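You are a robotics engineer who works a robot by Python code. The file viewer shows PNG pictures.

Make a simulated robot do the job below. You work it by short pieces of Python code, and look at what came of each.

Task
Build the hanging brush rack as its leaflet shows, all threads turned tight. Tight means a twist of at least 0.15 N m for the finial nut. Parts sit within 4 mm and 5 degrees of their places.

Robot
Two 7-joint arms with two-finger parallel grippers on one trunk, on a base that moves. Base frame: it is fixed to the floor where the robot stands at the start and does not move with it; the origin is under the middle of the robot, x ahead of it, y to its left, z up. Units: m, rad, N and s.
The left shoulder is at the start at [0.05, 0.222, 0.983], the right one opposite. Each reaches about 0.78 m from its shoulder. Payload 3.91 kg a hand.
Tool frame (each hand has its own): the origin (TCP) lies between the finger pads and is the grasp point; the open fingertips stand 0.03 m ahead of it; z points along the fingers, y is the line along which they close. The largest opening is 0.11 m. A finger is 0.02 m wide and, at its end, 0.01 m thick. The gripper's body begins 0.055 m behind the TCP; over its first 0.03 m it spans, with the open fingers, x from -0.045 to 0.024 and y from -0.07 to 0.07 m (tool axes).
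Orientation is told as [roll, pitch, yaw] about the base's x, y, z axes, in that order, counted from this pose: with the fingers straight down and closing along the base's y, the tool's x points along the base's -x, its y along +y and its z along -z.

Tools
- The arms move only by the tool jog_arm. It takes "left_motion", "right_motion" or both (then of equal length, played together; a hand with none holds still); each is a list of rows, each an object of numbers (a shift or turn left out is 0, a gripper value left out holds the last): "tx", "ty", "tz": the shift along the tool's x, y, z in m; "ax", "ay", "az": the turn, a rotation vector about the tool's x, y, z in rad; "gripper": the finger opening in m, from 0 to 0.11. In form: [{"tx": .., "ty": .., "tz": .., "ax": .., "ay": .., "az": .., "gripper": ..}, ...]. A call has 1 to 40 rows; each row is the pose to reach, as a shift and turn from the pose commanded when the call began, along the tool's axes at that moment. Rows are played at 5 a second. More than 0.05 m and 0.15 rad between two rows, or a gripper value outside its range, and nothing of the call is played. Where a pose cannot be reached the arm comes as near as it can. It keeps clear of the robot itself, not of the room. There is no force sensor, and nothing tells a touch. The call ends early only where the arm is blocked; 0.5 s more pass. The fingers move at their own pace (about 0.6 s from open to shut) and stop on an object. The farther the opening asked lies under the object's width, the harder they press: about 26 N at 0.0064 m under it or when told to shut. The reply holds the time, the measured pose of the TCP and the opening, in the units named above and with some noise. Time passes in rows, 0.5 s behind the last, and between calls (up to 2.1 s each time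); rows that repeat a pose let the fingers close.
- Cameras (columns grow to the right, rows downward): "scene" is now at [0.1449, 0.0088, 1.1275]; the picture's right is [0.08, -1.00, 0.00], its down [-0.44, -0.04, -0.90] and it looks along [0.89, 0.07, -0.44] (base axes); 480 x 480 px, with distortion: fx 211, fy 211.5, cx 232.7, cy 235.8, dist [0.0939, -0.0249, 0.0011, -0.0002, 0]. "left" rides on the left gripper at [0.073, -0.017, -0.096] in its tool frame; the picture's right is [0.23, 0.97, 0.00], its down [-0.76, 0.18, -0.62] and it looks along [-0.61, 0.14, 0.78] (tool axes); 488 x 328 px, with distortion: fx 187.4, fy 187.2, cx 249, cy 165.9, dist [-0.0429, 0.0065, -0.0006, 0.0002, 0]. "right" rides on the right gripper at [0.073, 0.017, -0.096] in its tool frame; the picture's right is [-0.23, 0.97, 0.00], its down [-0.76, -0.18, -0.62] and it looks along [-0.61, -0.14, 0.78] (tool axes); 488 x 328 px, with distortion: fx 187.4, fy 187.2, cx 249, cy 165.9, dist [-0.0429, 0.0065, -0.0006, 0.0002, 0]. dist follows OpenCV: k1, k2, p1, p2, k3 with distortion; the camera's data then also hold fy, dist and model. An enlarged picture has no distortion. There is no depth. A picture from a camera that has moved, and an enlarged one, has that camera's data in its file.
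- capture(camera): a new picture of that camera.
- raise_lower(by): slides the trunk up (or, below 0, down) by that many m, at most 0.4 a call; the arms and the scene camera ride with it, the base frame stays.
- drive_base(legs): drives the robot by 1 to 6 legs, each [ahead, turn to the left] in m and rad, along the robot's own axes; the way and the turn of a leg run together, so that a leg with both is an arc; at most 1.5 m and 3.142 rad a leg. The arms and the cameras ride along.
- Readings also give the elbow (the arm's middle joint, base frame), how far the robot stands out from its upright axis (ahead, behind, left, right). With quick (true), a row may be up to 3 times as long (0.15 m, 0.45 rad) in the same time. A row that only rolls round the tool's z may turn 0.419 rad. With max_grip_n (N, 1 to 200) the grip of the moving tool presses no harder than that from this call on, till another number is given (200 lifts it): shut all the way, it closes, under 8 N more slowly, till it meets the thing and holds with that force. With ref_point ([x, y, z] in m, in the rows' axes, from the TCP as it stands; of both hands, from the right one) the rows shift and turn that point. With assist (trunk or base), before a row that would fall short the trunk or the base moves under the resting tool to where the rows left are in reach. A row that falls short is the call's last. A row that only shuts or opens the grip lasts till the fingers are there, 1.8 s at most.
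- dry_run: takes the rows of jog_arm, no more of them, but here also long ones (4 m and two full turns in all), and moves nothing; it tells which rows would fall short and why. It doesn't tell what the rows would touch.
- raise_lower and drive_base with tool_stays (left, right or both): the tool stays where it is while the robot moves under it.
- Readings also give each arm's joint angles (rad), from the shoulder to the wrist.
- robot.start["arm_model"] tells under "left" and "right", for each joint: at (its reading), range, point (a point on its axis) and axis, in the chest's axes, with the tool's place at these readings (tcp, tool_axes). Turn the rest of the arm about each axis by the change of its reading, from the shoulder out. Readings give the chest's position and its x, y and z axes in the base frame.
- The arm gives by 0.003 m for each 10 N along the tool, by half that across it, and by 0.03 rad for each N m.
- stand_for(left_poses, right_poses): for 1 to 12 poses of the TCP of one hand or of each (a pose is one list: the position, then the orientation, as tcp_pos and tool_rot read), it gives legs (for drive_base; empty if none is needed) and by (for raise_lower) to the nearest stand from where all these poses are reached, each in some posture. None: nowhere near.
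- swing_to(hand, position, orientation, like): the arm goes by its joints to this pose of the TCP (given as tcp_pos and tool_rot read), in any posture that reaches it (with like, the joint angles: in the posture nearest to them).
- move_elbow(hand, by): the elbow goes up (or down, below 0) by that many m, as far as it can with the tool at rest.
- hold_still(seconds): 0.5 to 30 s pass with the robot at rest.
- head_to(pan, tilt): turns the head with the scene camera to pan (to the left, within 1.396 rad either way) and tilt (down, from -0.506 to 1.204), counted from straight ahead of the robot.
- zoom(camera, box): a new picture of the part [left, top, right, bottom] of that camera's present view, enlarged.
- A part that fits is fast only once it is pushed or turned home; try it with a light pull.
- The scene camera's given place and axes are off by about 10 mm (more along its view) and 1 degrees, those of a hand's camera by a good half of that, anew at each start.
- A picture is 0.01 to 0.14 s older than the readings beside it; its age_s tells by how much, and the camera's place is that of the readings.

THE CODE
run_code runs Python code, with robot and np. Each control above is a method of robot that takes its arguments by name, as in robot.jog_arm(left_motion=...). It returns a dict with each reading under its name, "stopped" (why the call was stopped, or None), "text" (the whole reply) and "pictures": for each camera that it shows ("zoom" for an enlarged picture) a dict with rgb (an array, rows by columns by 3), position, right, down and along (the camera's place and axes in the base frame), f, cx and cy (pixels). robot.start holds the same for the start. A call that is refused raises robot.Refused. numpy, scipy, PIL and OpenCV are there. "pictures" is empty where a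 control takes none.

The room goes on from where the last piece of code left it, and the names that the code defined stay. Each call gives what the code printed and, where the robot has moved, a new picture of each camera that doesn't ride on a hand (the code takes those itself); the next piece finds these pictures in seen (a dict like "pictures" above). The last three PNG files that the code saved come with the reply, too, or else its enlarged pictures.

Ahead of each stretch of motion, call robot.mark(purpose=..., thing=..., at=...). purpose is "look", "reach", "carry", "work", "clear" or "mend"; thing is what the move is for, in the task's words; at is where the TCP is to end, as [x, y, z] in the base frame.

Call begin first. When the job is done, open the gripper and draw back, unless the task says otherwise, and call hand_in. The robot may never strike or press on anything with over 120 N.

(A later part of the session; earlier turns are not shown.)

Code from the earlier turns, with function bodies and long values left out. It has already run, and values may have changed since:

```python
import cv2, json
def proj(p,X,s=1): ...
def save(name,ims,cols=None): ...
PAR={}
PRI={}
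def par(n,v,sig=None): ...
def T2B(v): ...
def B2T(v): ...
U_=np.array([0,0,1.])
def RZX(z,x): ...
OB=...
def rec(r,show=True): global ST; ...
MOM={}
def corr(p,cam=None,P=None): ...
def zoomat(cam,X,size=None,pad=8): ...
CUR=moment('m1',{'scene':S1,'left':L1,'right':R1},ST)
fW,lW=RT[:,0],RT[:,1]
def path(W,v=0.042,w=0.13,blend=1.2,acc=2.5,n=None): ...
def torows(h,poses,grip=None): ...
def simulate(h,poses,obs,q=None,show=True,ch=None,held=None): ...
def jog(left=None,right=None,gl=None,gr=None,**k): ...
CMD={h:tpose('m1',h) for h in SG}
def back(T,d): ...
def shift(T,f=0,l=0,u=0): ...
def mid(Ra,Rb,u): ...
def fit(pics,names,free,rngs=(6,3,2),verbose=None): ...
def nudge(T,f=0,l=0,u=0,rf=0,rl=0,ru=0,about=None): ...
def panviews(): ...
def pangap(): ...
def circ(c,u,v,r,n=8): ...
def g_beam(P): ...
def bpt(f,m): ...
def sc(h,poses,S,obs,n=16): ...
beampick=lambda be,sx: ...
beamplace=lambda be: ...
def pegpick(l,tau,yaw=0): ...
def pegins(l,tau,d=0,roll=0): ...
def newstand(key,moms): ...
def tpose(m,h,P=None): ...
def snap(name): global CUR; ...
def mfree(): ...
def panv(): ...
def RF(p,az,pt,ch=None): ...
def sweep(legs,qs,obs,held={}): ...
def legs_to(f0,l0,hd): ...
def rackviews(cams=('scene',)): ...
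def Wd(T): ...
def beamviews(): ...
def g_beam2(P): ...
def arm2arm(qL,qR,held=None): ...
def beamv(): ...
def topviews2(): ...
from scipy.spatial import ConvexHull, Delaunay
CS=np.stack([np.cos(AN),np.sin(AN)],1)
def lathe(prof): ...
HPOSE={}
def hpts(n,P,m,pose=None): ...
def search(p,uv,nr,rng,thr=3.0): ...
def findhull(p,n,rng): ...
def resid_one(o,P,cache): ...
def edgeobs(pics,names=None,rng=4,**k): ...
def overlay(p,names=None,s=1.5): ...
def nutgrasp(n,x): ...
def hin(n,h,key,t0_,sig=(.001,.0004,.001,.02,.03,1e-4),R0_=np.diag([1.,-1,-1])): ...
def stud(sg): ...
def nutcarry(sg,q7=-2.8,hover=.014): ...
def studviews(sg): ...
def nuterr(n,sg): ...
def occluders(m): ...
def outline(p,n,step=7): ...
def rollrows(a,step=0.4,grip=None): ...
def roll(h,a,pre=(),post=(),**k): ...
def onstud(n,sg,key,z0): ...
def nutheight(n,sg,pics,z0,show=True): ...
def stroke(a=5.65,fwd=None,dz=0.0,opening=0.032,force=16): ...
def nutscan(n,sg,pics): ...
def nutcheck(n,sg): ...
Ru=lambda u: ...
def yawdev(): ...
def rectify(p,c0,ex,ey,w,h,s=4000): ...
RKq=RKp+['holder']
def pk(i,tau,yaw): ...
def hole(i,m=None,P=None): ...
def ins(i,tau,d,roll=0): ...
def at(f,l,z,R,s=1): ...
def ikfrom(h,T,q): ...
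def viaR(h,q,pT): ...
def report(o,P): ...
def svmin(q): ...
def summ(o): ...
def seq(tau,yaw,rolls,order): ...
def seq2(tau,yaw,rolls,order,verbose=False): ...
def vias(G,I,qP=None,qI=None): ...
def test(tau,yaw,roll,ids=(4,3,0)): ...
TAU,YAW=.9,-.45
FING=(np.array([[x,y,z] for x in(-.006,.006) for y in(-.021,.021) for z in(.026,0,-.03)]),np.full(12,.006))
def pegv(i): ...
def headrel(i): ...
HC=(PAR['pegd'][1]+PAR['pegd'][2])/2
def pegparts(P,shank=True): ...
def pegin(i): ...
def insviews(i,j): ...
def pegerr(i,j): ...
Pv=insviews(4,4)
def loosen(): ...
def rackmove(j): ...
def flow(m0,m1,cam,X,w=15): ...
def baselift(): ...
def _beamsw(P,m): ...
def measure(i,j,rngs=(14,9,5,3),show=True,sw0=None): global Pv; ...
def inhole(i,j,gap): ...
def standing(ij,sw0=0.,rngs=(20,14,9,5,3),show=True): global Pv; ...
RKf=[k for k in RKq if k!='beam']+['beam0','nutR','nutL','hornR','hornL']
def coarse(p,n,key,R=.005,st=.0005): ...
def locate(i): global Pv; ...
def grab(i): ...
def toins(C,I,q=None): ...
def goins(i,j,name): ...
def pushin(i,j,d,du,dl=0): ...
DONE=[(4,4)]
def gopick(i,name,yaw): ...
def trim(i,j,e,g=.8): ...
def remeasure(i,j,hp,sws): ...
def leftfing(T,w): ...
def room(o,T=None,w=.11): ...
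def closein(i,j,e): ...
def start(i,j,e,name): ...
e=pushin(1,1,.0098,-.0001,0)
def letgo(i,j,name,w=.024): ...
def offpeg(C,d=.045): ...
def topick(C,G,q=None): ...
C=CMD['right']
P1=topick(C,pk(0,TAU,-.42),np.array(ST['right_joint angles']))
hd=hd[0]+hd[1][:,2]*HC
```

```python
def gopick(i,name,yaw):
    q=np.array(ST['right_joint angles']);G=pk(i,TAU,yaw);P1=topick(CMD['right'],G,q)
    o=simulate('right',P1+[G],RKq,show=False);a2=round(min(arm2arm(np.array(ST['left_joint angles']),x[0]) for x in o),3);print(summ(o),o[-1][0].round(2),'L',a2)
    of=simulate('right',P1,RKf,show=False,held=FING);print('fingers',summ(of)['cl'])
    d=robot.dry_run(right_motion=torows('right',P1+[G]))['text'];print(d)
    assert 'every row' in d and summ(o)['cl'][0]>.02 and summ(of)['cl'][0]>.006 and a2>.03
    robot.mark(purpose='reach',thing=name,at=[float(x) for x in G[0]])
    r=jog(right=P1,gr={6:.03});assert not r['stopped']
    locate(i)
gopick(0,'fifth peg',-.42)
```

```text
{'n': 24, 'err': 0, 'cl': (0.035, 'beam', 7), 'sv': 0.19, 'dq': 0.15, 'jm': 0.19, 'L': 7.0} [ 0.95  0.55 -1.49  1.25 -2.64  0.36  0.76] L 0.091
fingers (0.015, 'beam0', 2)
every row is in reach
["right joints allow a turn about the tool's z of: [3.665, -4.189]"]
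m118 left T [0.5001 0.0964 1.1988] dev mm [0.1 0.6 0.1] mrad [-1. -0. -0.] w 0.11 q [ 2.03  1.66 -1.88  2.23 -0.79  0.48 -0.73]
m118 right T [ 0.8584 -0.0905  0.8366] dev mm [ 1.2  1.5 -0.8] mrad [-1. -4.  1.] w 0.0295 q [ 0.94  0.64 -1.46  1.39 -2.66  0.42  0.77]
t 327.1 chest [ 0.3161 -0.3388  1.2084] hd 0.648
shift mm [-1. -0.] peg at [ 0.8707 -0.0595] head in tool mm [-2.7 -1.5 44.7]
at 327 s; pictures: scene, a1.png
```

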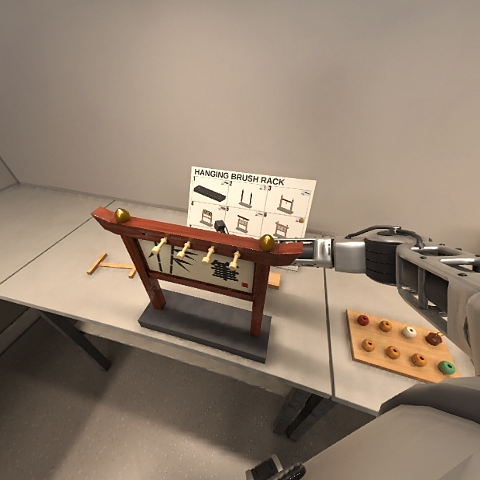

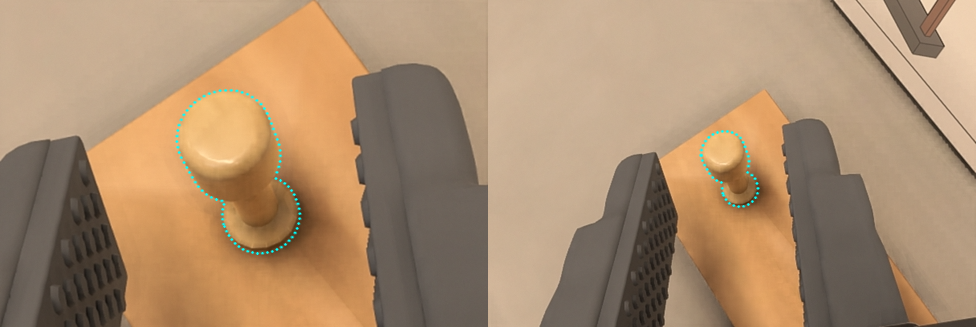

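```python
grab(0)
assert .009<ST['right_width']<.012
HOFF=np.array([.001,-.0003,.0005])
e=goins(0,0,'fifth peg')
```

```text
["right joints allow a turn about the tool's z of: [3.665, -4.189]"]
m119 left T [0.5003 0.0962 1.1989] dev mm [0.2 0.4 0.2] mrad [-1.  0. -1.] w 0.11 q [ 2.03  1.66 -1.88  2.23 -0.79  0.48 -0.73]
m119 right T [ 0.8637 -0.0747  0.8205] dev mm [ 0.2  0.1 -0.2] mrad [-1. -3.  2.] w 0.0295 q [ 0.94  0.56 -1.47  1.27 -2.64  0.37  0.74]
t 328.3 chest [ 0.3161 -0.3389  1.2084] hd 0.648
shift mm [ 0.5 -0. ] peg at [ 0.871 -0.06 ] head in tool mm [-0.6  0.6 21.4]
["right joints allow a turn about the tool's z of: [3.665, -4.189]"]
m120 left T [0.5003 0.0963 1.1989] dev mm [0.2 0.4 0.2] mrad [-1.  0. -1.] w 0.11 q [ 2.03  1.66 -1.88  2.23 -0.79  0.48 -0.73]
m120 right T [ 0.8637 -0.0747  0.8204] dev mm [ 0.2  0.  -0.3] mrad [-1. -3.  2.] w 0.0106 q [ 0.94  0.56 -1.47  1.27 -2.64  0.37  0.74]
t 328.9 chest [ 0.3161 -0.3388  1.2084] hd 0.648
{'n': 26, 'err': 0, 'cl': (0.034, 'beam', 14), 'sv': 0.2, 'dq': 0.12, 'jm': 0.23, 'L': 6.7} [ 1.98 -0.02 -1.8   1.9  -1.89  1.63 -0.46] L 0.05
tip [-0.008, 0.003, 0.023, 0.05, 0.05, 0.05, 0.049, 0.048, 0.054, 0.063, 0.068, 0.068, 0.064, 0.06, 0.058, 0.045, 0.032, 0.022, 0.016, 0.021, 0.015, 0.01, 0.011, 0.008, 0.006, 0.005]
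[array([ 0.6084, -0.0609,  1.1136]), array([ 0.6067, -0.0609,  1.1023]), array([ 0.6093, -0.0609,  1.0961]), array([ 0.6118, -0.0609,  1.0941]), array([ 0.6126, -0.0609,  1.0935])]
every row is in reach
["right joints allow a turn about the tool's z of: [3.665, -2.618]"]
m121 left T [0.5001 0.0965 1.1984] dev mm [ 0.1  0.7 -0.3] mrad [-0. -0. -1.] w 0.11 q [ 2.03  1.66 -1.87  2.23 -0.8   0.48 -0.72]
m121 right T [ 0.6126 -0.0591  1.0927] dev mm [-0.   1.8 -0.8] mrad [ 1. -1.  3.] w 0.0106 q [ 2.   -0.03 -1.81  1.89 -1.87  1.61 -0.47]
t 334.4 chest [ 0.3158 -0.3382  1.2051] hd 0.648
tip-hole mm [-5.75  2.99 -0.49] collar [-17.54   2.64  -0.77] axis dev mrad (l,u) [29. 18.] hp [ -0.4  -0.2   1.  -29.7  -2.4]
sway mm 1.1 yaw mrad 0.1 head off axis (l,u) [ 1.89 -1.15] collar gap 17.55
at 334 s; pictures: scene, a2.png, a1.png
```

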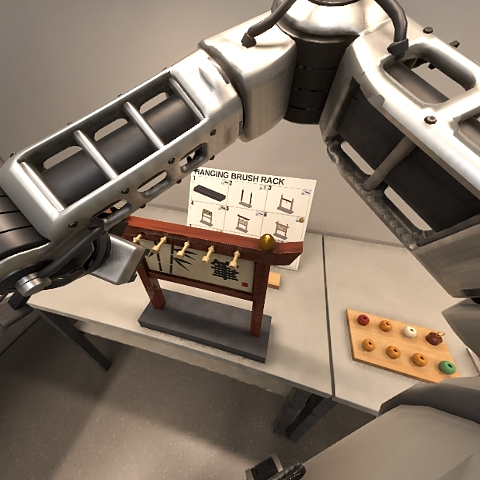

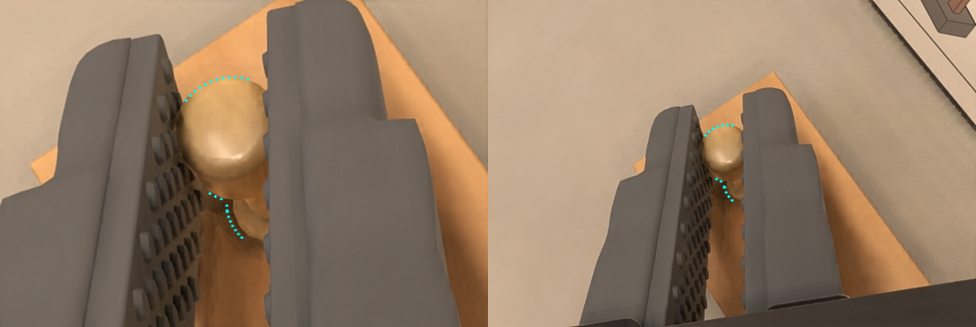

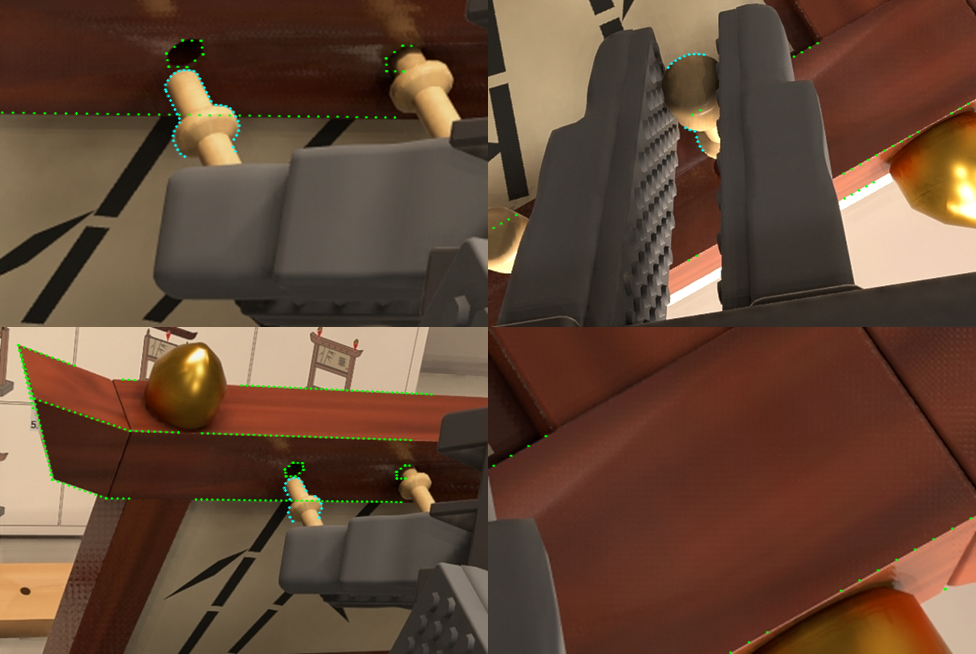

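```python
_insviews=insviews
def insviews(i,j):
    if j!=0: return _insviews(i,j)
    c,a=hole(j);X=np.concatenate(hpts('peg%d'%i,PAR,CUR)+[c[None]])
    return [zoomat('right',X,60),zoomat('left',X,20,pad=4),zoomat('right',[c,c+lW*.055,c-lW*.055,c-U_*.03,c+U_*.02]),zoomat('left',[c,c+lW*.09,c-lW*.06,c-U_*.05,c+U_*.02]),
            zoomat('scene',X,24,pad=4),zoomat('right',[c+lW*.06,c+lW*.105+U_*.025,c+lW*.1-U_*.01]),zoomat('scene',[c,c-lW*.28,c-U_*.03,c+U_*.02]),zoomat('scene',[c,c-lW*.07,c-U_*.03,c+U_*.02])]
PRI[CUR+'scene'][1][:3]=.0015;PRI[CUR+'scene'][1][3:]=.003
e=measure(0,0,(12,8,5,3))
save('a1',[overlay(p,['beam','peg0'],1) for p in [Pv[1]]+Pv[4:]],3)
```

```text
tip-hole mm [-5.87  3.09 -0.36] collar [-17.67   2.74  -0.63] axis dev mrad (l,u) [29. 15.] hp [ -0.5  -0.2   1.1 -30.1  -3.6]
sway mm 0.4 yaw mrad 0.8 head off axis (l,u) [ 2.01 -0.87] collar gap 17.67
at 334 s; pictures: a1.png
```

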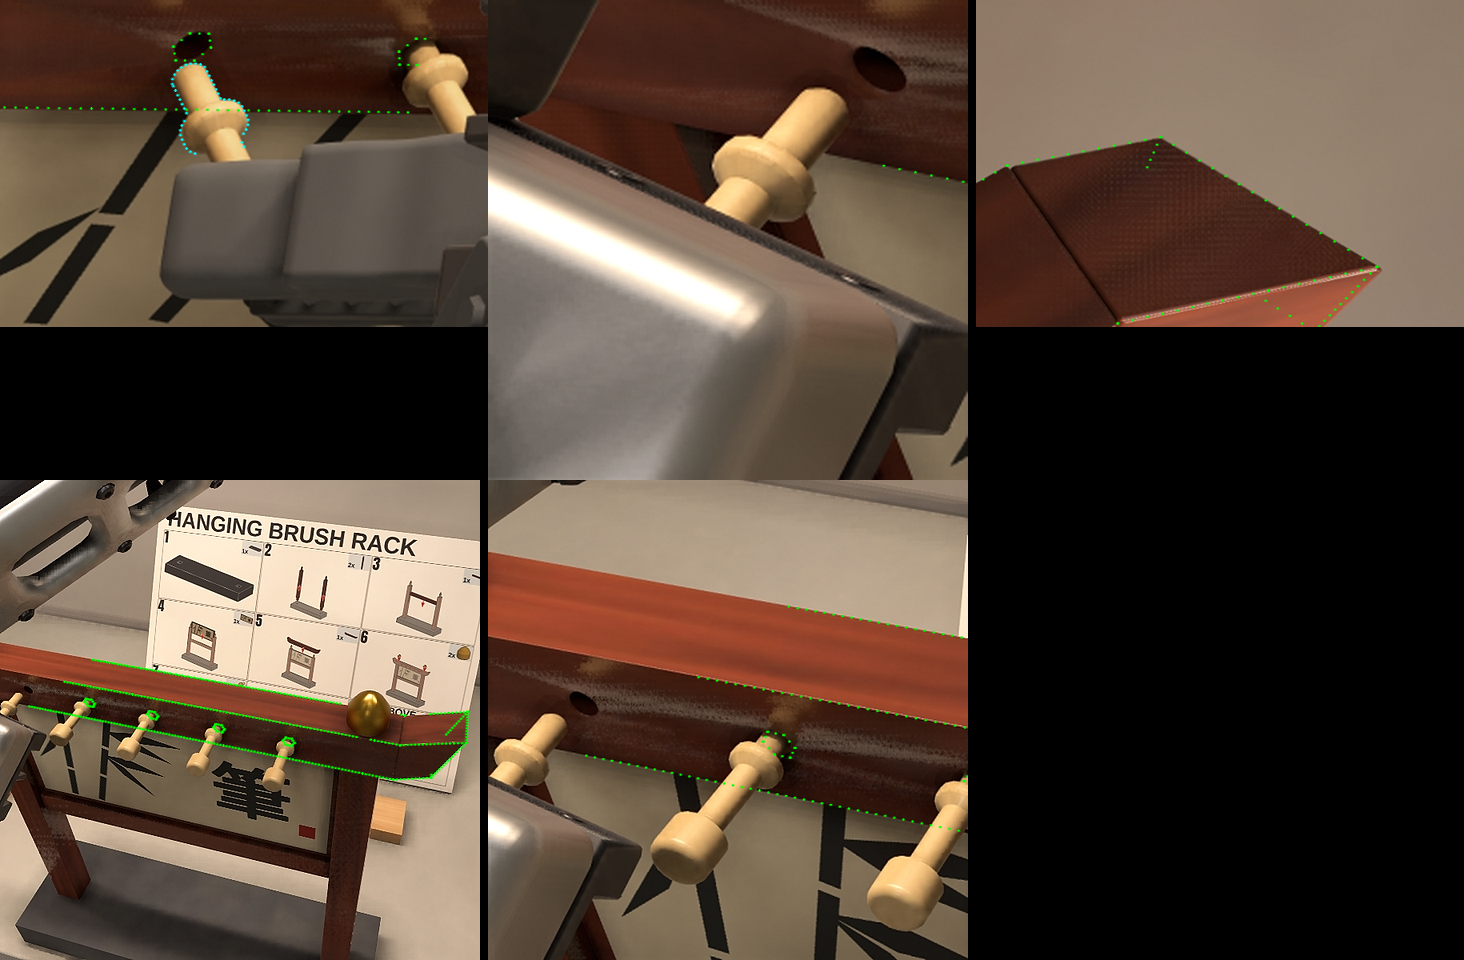

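```python
def rawov(p,i,j,s=1):
    im=p['rgb'].copy();c=corr(p);hc,a=hole(j);R=RZX(a,U_)
    for u in proj(c,hc+(CS*.0031)@R[:,:2].T): cv2.circle(im,(int(u[0]*16),int(u[1]*16)),14,(0,255,0),-1,cv2.LINE_AA,4)
    for X in hpts('peg%d'%i,PAR,p['m'])[2:]:
        uv=proj(c,X);h=uv[ConvexHull(uv).vertices];cv2.polylines(im,[(h*16).astype(np.int32)],True,(0,255,255),1,cv2.LINE_AA,4)
    return im
save('a1',[rawov(Pv[4],0,0)])
```

```text
at 334 s; pictures: a1.png
```

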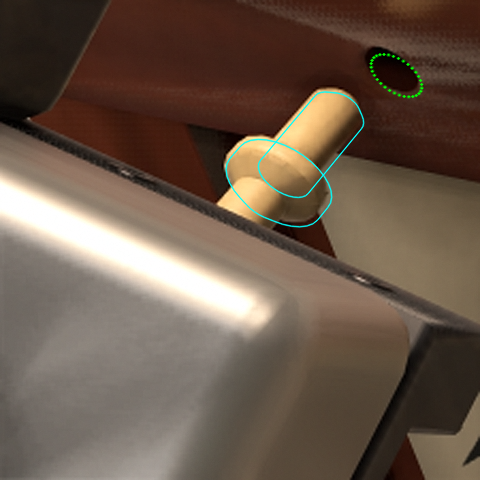

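```python
PRI['hp0'][0][:4]=PAR['hp0'][:4]
C=CMD['right'];t,R=HPOSE['peg0'](PAR,CUR);tip=t-R[:,2]*PAR['pegd'][7];dev=B2T(MOM[CUR]['right'][0]-C[0]);c=-e+.7*(dev-np.array([-.0003,.0004,.0005]));d=c[0]-.0013
r=jog(right=[nudge(C,f=d*.55,l=c[1],u=c[2],ru=-.015,about=tip),nudge(C,f=d,l=c[1],u=c[2],ru=-.024,about=tip)])
e=measure(0,0,sw0=.001);save('a2',[rawov(Pv[4],0,0)])
```

```text
["right joints allow a turn about the tool's z of: [3.665, -2.618]"]
m122 left T [0.5001 0.0965 1.1984] dev mm [ 0.   0.7 -0.3] mrad [-0. -0. -1.] w 0.11 q [ 2.03  1.66 -1.87  2.23 -0.8   0.48 -0.72]
m122 right T [ 0.6174 -0.0604  1.0935] dev mm [0.2 1.3 0.5] mrad [-0. -1. -1.] w 0.0106 q [ 2.   -0.02 -1.82  1.88 -1.87  1.62 -0.46]
t 335.3 chest [ 0.3157 -0.3382  1.2051] hd 0.648
tip-hole mm [-0.65  0.11 -0.34] collar [-12.45   0.07  -0.59] axis dev mrad (l,u) [ 0. 14.] hp [ -0.7  -0.3   1.4 -31.8  -2.2]
sway mm 0.5 yaw mrad 3.0 head off axis (l,u) [ 0.1  -0.84] collar gap 12.46
at 335 s; pictures: scene, a1.png, a2.png
```

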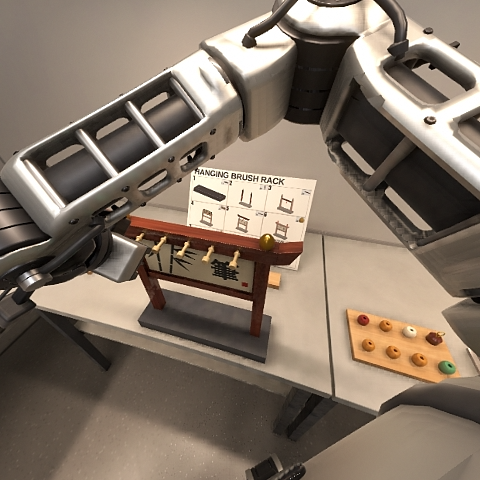

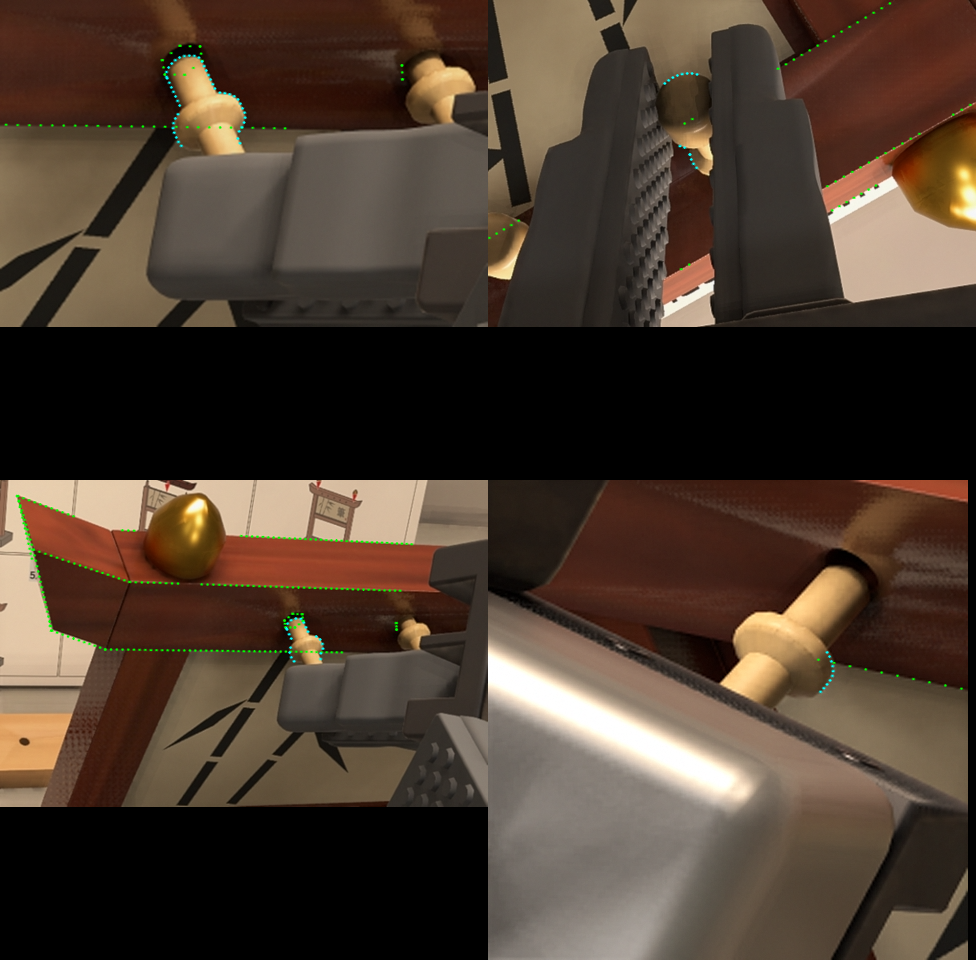

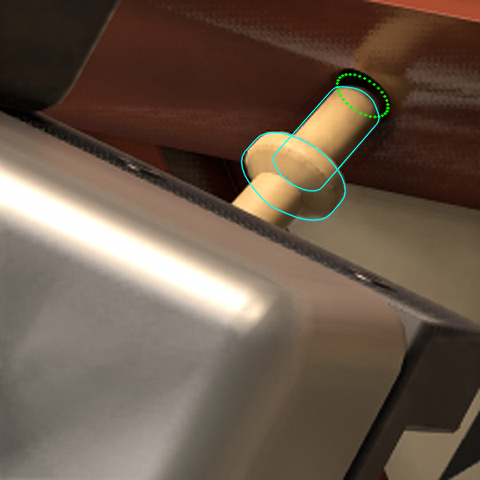

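```python
e=start(0,0,e-np.array([0,.0002,.0002]),'fifth peg');save('a2',[rawov(Pv[4],0,0)])
```

```text
["right joints allow a turn about the tool's z of: [3.665, -2.443]"]
m123 left T [0.5    0.0966 1.1984] dev mm [-0.1  0.8 -0.4] mrad [-0.  0. -1.] w 0.11 q [ 2.03  1.66 -1.87  2.23 -0.8   0.48 -0.72]
m123 right T [ 0.6239 -0.0604  1.0954] dev mm [0.9 1.3 1.2] mrad [2. 0. 2.] w 0.0105 q [ 2.   -0.   -1.82  1.88 -1.87  1.61 -0.47]
t 336.4 chest [ 0.3157 -0.3381  1.2051] hd 0.648
tip-hole mm [ 0.96 -0.08  0.18] collar [-10.84  -0.08   0.02] axis dev mrad (l,u) [-2. 22.] hp [ -1.1  -0.3   2.  -21.9   1.9]
sway mm 5.1 yaw mrad 1.4 head off axis (l,u) [-0.02 -0.62] collar gap 10.84
at 337 s; pictures: scene, a1.png, a2.png
```

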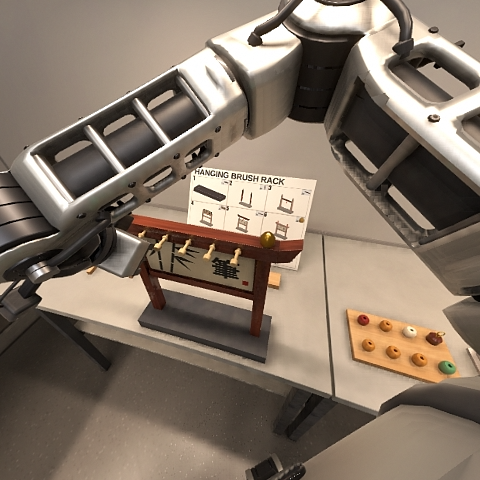

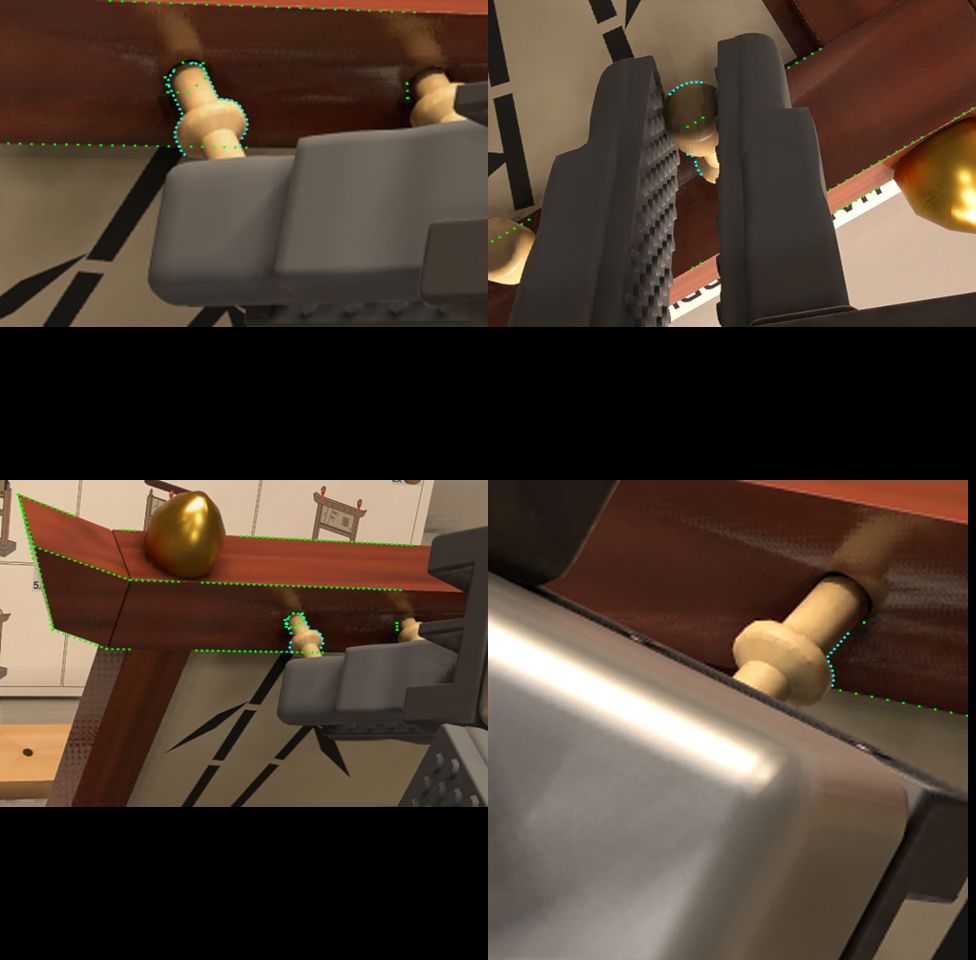

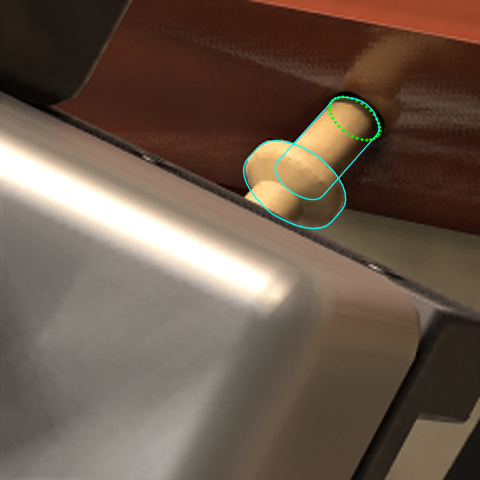

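```python
e=pushin(0,0,.0105,.0008,.0003)
```

```text
["right joints allow a turn about the tool's z of: [3.665, -2.443]"]
m124 left T [0.4997 0.0963 1.1986] dev mm [-0.4  0.5 -0.2] mrad [-0. -0. -0.] w 0.11 q [ 2.03  1.66 -1.87  2.23 -0.8   0.48 -0.72]
m124 right T [ 0.6318 -0.0605  1.0956] dev mm [-1.7  0.9 -0. ] mrad [1. 4. 0.] w 0.0105 q [ 2.    0.02 -1.82  1.87 -1.88  1.6  -0.49]
t 337.7 chest [ 0.3153 -0.3383  1.2051] hd 0.648
tip-hole mm [5.74 0.25 0.24] collar [-6.06  0.25  0.45] axis dev mrad (l,u) [-2.  1.] hp [ -0.7  -0.2   1.4 -14.   28.1]
sway mm 8.1 yaw mrad 1.3 head off axis (l,u) [0.3  0.31] collar gap 6.06
base corners moved (mm in picture; front top, front bottom, rear top): [[0.0, -1.49], [-0.02, -1.15], [-0.01, -1.34]]
at 338 s; pictures: scene, a1.png
```

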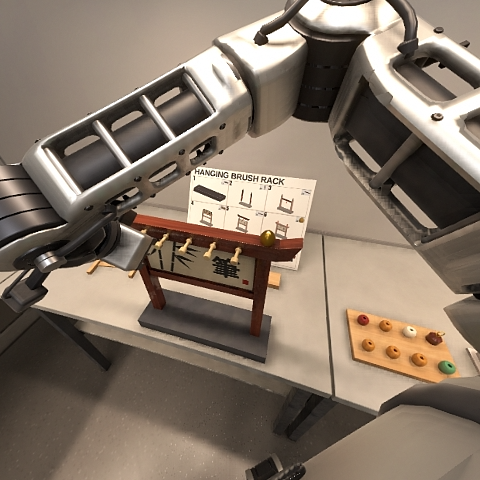

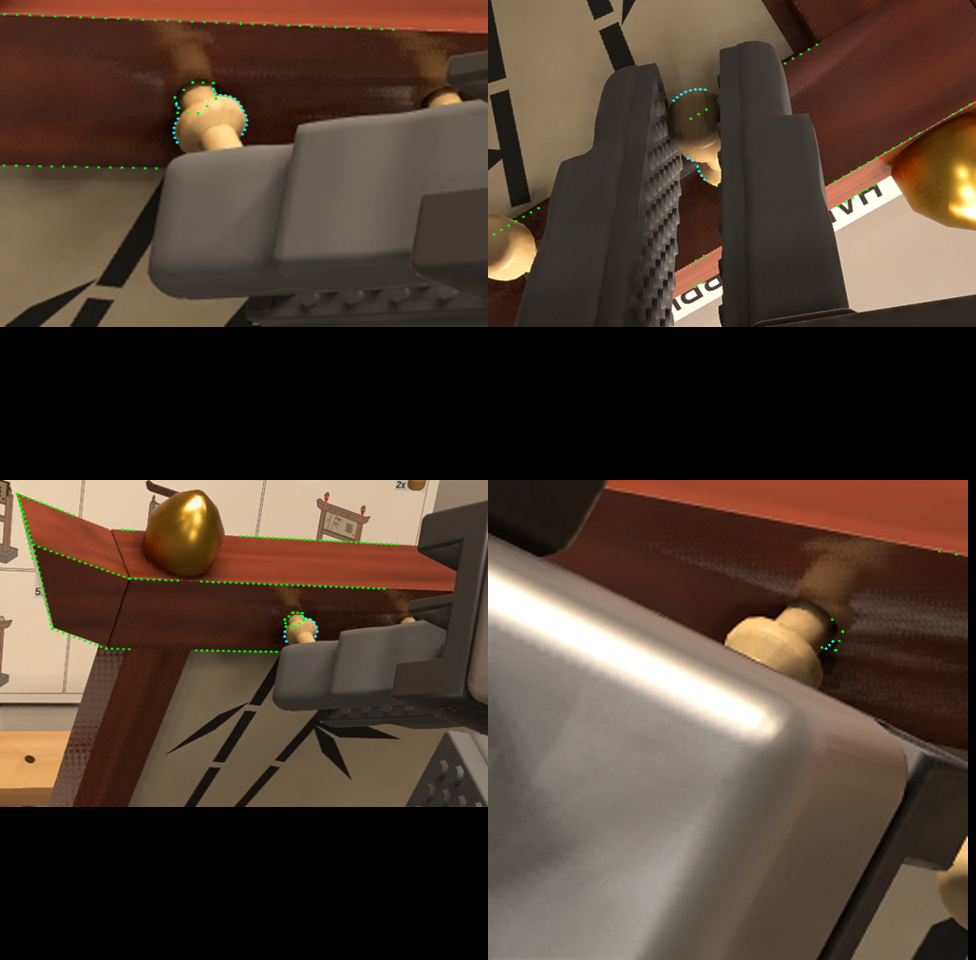

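```python
letgo(0,0,'fifth peg')
def clamp(j,x):
    c,a=hole(j);return Wd((c-a*.0035+U_*.017+T2B([.0003,-.0005,0]),RZX(-U_,x)))
def fingers(w): return (np.array([[x,s*(w/2+y),z] for x in(-.006,.006) for s in(-1,1) for y,z in((.005,.026),(.005,.01),(.008,-.01),(.01,-.03))]),np.full(16,.0055))
for j in range(5):
    c=B2T(hole(j)[0]);OB['pg%d'%j]=(c+[-.0185,0,0],np.array([.0185,.006,.006]),np.eye(3))
RKg=RKf+['pg%d'%j for j in range(5)]
C=CMD['right']
for sx in(1,-1):
    K=clamp(0,sx*lW);U1=offpeg(C,.042)
    Pc=path([C,(*U1,.7),(shift(K,u=.068,f=-.025,l=-.012)[0],mid(C[1],K[1],.4)),(*shift(K,u=.06),1),(*shift(K,u=.025),.8),(*K,.5)],w=.143)
    o=simulate('right',Pc+[clamp(j,sx*lW) for j in range(1,5)],RKq,show=False);print(sx,summ(o),o[len(Pc)-1][0].round(2),o[-1][0].round(2),room(o),round(min(arm2arm(np.array(ST['left_joint angles']),x[0]) for x in o),3))
    q=None;cl=[]
    for k,T in enumerate(Pc):
        x=simulate('right',[T],RKg,q=q,show=False,held=fingers(.024 if k<5 else .078))[0];q=x[0];cl.append((x[2],round(float(x[3]),3)))
    print(cl)
```

```text
["right joints allow a turn about the tool's z of: [3.665, -2.443]"]
m125 left T [0.5002 0.0964 1.1984] dev mm [ 0.1  0.6 -0.3] mrad [0. 1. 1.] w 0.11 q [ 2.03  1.66 -1.87  2.23 -0.8   0.48 -0.72]
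m125 right T [ 0.6253 -0.0604  1.0942] dev mm [-0.   1.  -0.2] mrad [ 2. -1. -5.] w 0.0235 q [ 2.   -0.   -1.82  1.88 -1.87  1.61 -0.47]
t 338.7 chest [ 0.3158 -0.3383  1.2051] hd 0.648
sway mm 0.6 {0: array([ 5.9, -0.1,  0.1, -8.5,  9.4])}
1 {'n': 22, 'err': 0, 'cl': (0.031, 'beam', 17), 'sv': 0.35, 'dq': 0.22, 'jm': 0.24, 'L': 4.6} [ 1.8   0.17 -1.62  1.41 -1.34  1.6   0.32] [ 1.86  0.75 -1.59  2.14 -1.3   1.6   0.47] 0.023 0.026
[('pg0', 0.003), ('pg0', 0.007), ('pg1', 0.016), ('pg1', 0.024), ('pg1', 0.031), ('nutL', 0.022), ('nutL', 0.025), ('nutL', 0.027), ('nutL', 0.026), ('nutL', 0.025), ('nutL', 0.023), ('nutL', 0.023), ('nutL', 0.023), ('nutL', 0.023), ('beam0', 0.014), ('pg0', 0.005), ('pg0', 0.005), ('pg0', 0.005)]
-1 {'n': 24, 'err': 0, 'cl': (0.031, 'beam', 19), 'sv': 0.36, 'dq': 0.22, 'jm': 0.18, 'L': 6.6} [ 1.8   0.17 -1.61  1.41 -1.35  1.61 -2.82] [ 1.85  0.75 -1.58  2.14 -1.31  1.61 -2.67] 0.061 0.059
[('pg0', 0.003), ('pg0', 0.006), ('pg1', 0.016), ('pg1', 0.024), ('beam0', 0.03), ('beam0', 0.023), ('beam0', 0.026), ('beam0', 0.031), ('beam0', 0.033), ('beam0', 0.034), ('beam0', 0.034), ('beam0', 0.034), ('beam0', 0.033), ('beam0', 0.033), ('beam0', 0.03), ('beam0', 0.024), ('beam0', 0.013), ('pg0', 0.005), ('pg0', 0.005), ('pg0', 0.005)]
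at 339 s; pictures: scene, a1.png
```

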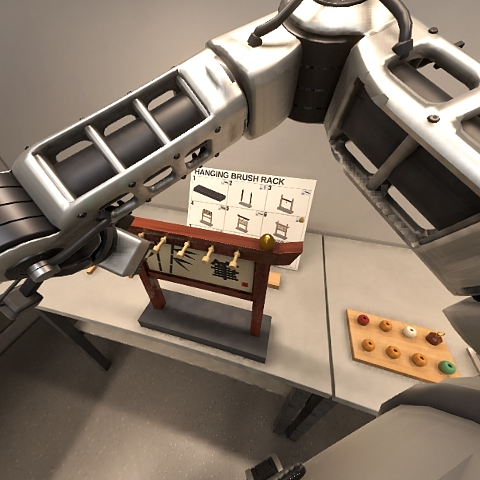

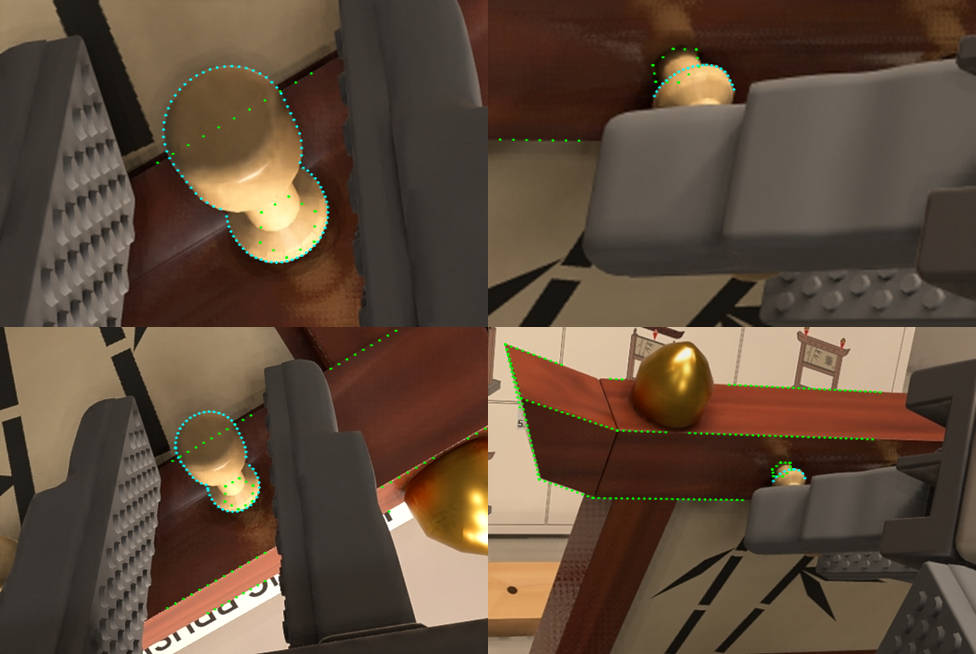

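```python
K=clamp(0,-lW);U1=offpeg(C,.042)
Pc=path([C,(*U1,.7),(shift(K,u=.068,f=-.025,l=-.012)[0],mid(C[1],K[1],.4)),(*shift(K,u=.06),1),(*shift(K,u=.025),.8),(*K,.5)],w=.143)
d=robot.dry_run(right_motion=torows('right',Pc+[clamp(j,-lW) for j in range(1,5)]))['text'];print(d);assert 'every row' in d
print([B2T(T[0]).round(3) for T in Pc[-7:]])
robot.mark(purpose='reach',thing='leftmost peg and top beam',at=[float(x) for x in K[0]])
r=jog(right=Pc,gr={5:.082})
def clviews(j):
    c,a=hole(j);X=np.array([c,c-a*.038,c+a*.026+U_*.015])
    return [zoomat('right',X,70),zoomat('left',X[:2],30),zoomat('scene',X[:2],30),zoomat('right',[c+lW*.1,c-lW*.06,c-a*.04,c+a*.03]),zoomat('left',[c,c+lW*.09,c-lW*.09,c-U_*.05,c+U_*.02]),zoomat('scene',[c,c+lW*.09,c-lW*.09,c-U_*.05,c+U_*.02])]
def clcheck(js,sw0=.001,rngs=(14,9,5,3),gap=None):
    global Pv
    k='sw'+CUR
    if k not in PAR: par(k,[sw0/.285,0],[.03,.004])
    for c in('right','left','scene'): PRI[CUR+c][1][:3]=.001;PRI[CUR+c][1][3:]=.002
    if gap is not None: PAR['ip%d'%js[0]][0]=gap;PRI['ip%d'%js[0]][0][0]=gap
    Pv=clviews(js[0]);N=['peg%d'%j for j in js];fit(Pv,['beam']+N,['ip%d'%j for j in js]+[k],rngs,verbose=False)
    tp,tR=tpose(CUR,'right');c,a=hole(js[0])
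    print('sway mm',round(PAR[k][0]*285,1),{j:(PAR['ip%d'%j]*1e3).round(1) for j in js},'TCP-hole mm',(B2T(tp-c)*1e3).round(1))
    save('a1',[overlay(p,['beam']+N,1) for p in Pv],3)
clcheck([0,1])
```

```text
every row is in reach
[array([ 0.66 , -0.059,  1.157]), array([ 0.663, -0.058,  1.154]), array([ 0.665, -0.057,  1.146]), array([ 0.667, -0.056,  1.131]), array([ 0.667, -0.056,  1.112]), array([ 0.667, -0.056,  1.099]), array([ 0.667, -0.056,  1.095])]
["right joints allow a turn about the tool's z of: [6.283, -0.175]"]
m126 left T [0.5001 0.0962 1.1983] dev mm [ 0.1  0.4 -0.5] mrad [-1.  1.  1.] w 0.11 q [ 2.03  1.66 -1.88  2.23 -0.79  0.48 -0.73]
m126 right T [ 0.6675 -0.0554  1.0943] dev mm [ 0.2  0.1 -0.8] mrad [ 3. -3.  0.] w 0.0823 q [ 1.79  0.17 -1.61  1.42 -1.36  1.6  -2.82]
t 343.3 chest [ 0.3163 -0.3397  1.2064] hd 0.648
sway mm -0.2 {0: array([  5.9,   0. ,   0.1, -11.7,  17.8]), 1: array([ 6.4,  0.2,  0.2, -9.2, 24.3])} TCP-hole mm [-2.1  0.4 15.6]
at 343 s; pictures: scene, a1.png
```

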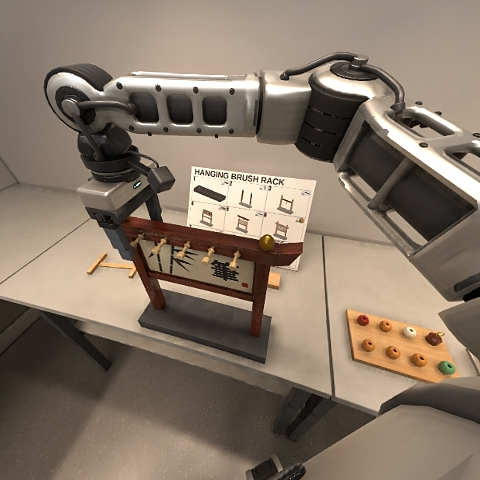

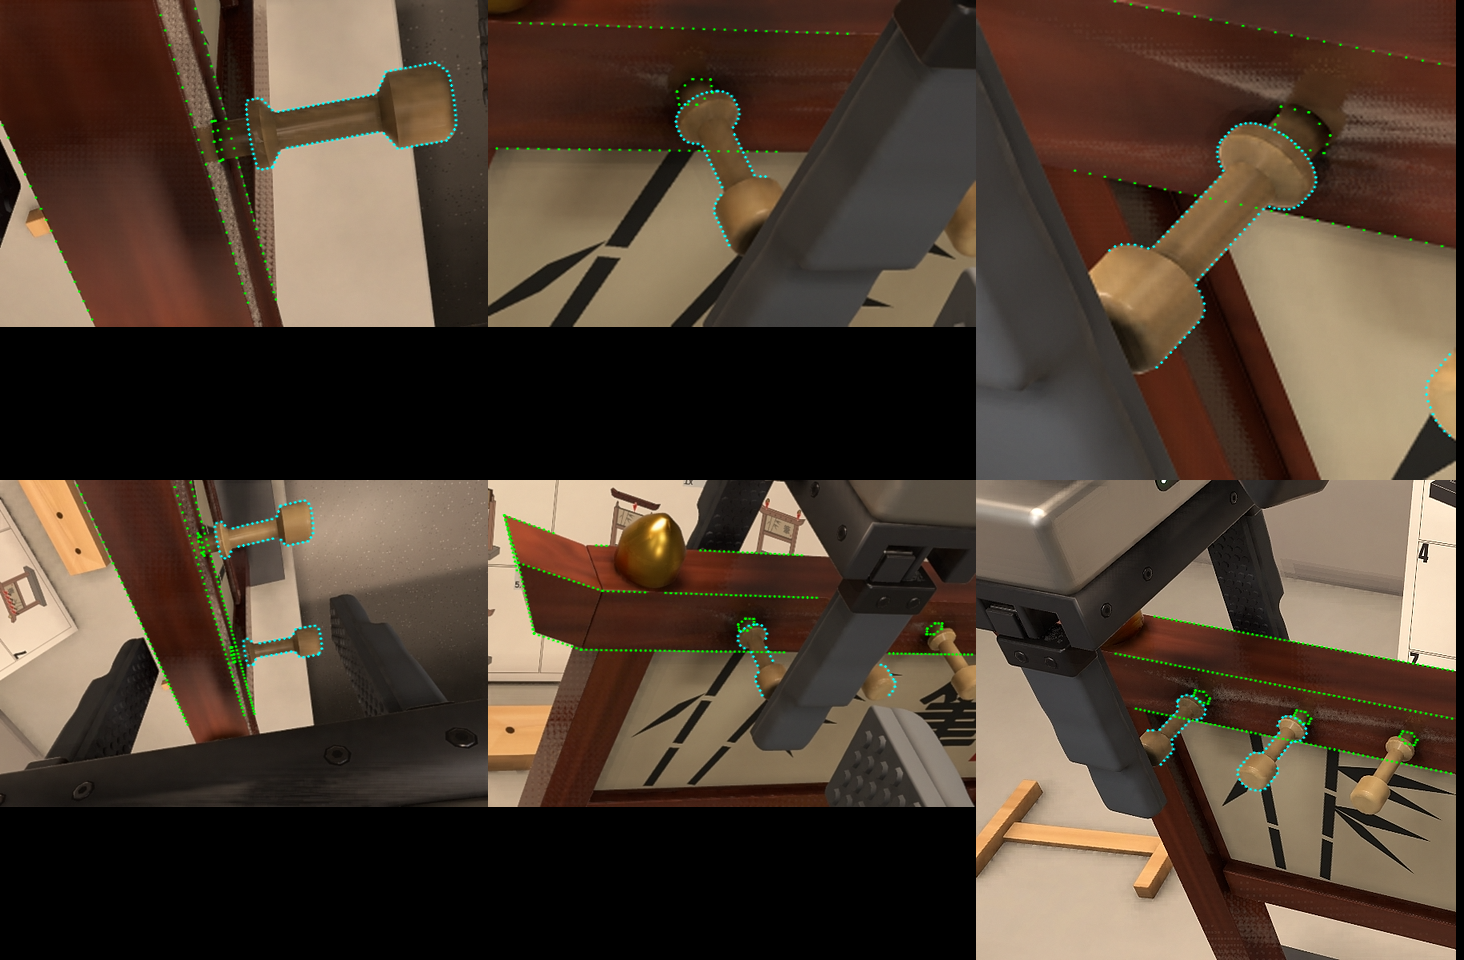

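```python
robot.mark(purpose='work',thing='leftmost peg',at=[float(x) for x in shift(CMD['right'],f=-.0006)[0]])
T1=shift(CMD['right'],f=-.0006)
r=jog(right=[T1]*4,gr=[.068,.060,.053,.046])
clcheck([0,1],gap=(ST['right_width']+.002-.0563) if ST['right_width']>.055 else 0.)
```

```text
["right joints allow a turn about the tool's z of: [6.283, -0.175]"]
m127 left T [0.5002 0.0961 1.1983] dev mm [ 0.2  0.3 -0.4] mrad [-1.  1.  1.] w 0.11 q [ 2.03  1.66 -1.88  2.23 -0.79  0.48 -0.73]
m127 right T [ 0.6667 -0.0565  1.0949] dev mm [-0.1 -1.  -0.2] mrad [ 4. -2.  2.] w 0.0558 q [ 1.79  0.17 -1.61  1.42 -1.36  1.6  -2.82]
t 349.3 chest [ 0.3164 -0.3397  1.2064] hd 0.648
sway mm -0.9 {0: array([ 0. ,  0.1,  0. , -7.6, 28.5]), 1: array([ 6.4,  0.1,  0.2, -5.6, 19. ])} TCP-hole mm [-2.1 -0.3 15.7]
at 351 s; pictures: scene, a1.png
```

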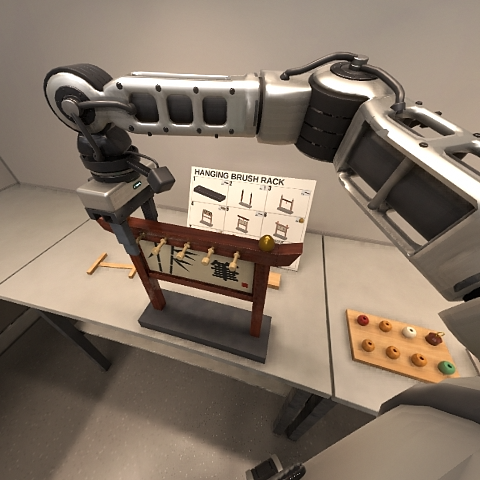

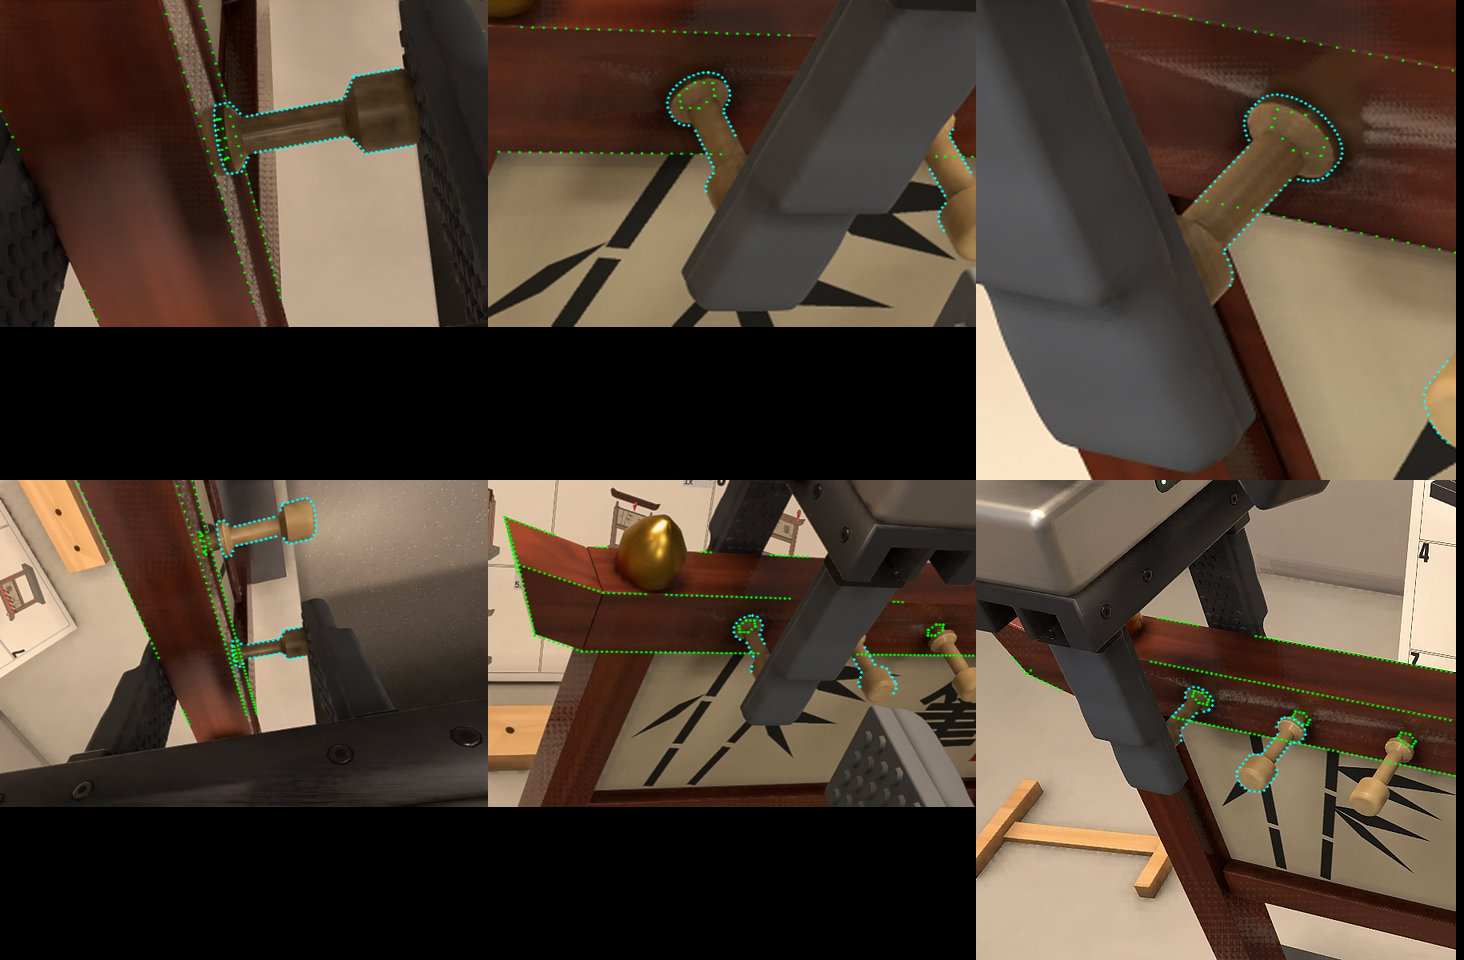

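```python
def pinch(j,name):
    C=CMD['right'];K=shift(clamp(j,-lW),f=-.0006,l=.0004)
    robot.mark(purpose='work',thing=name,at=[float(x) for x in K[0]])
    Pm=path([C,K],v=.02,acc=1.5)
    r=jog(right=[C]+Pm+[K,K],gr={0:.081,len(Pm)+1:.066,len(Pm)+2:.046})
    assert not r['stopped']
    clcheck([j]+[k for k in(j-1,j+1) if 0<=k<5],gap=max(0.,ST['right_width']-.0558))
pinch(1,'second peg from the left')
```

```text
["right joints allow a turn about the tool's z of: [6.283, -0.175]"]
m128 left T [0.5001 0.096  1.1984] dev mm [ 0.   0.2 -0.4] mrad [-1.  1.  0.] w 0.11 q [ 2.03  1.66 -1.88  2.23 -0.79  0.48 -0.73]
m128 right T [ 0.6658 -0.1001  1.0948] dev mm [ 0.5  0.  -0.2] mrad [ 0. -5.  0.] w 0.0558 q [ 1.8   0.31 -1.6   1.63 -1.36  1.6  -2.74]
t 358.1 chest [ 0.3163 -0.3399  1.2064] hd 0.648
sway mm -1.0 {1: array([  0.3,  -0.1,   0.5, -11. ,  24.3]), 0: array([ 0.5, -0. ,  0.3,  5.8, 11.9]), 2: array([6.5, 0.2, 0.5, 3. , 8. ])} TCP-hole mm [-4.2  1.7 14.5]
at 360 s; pictures: scene, a1.png
```

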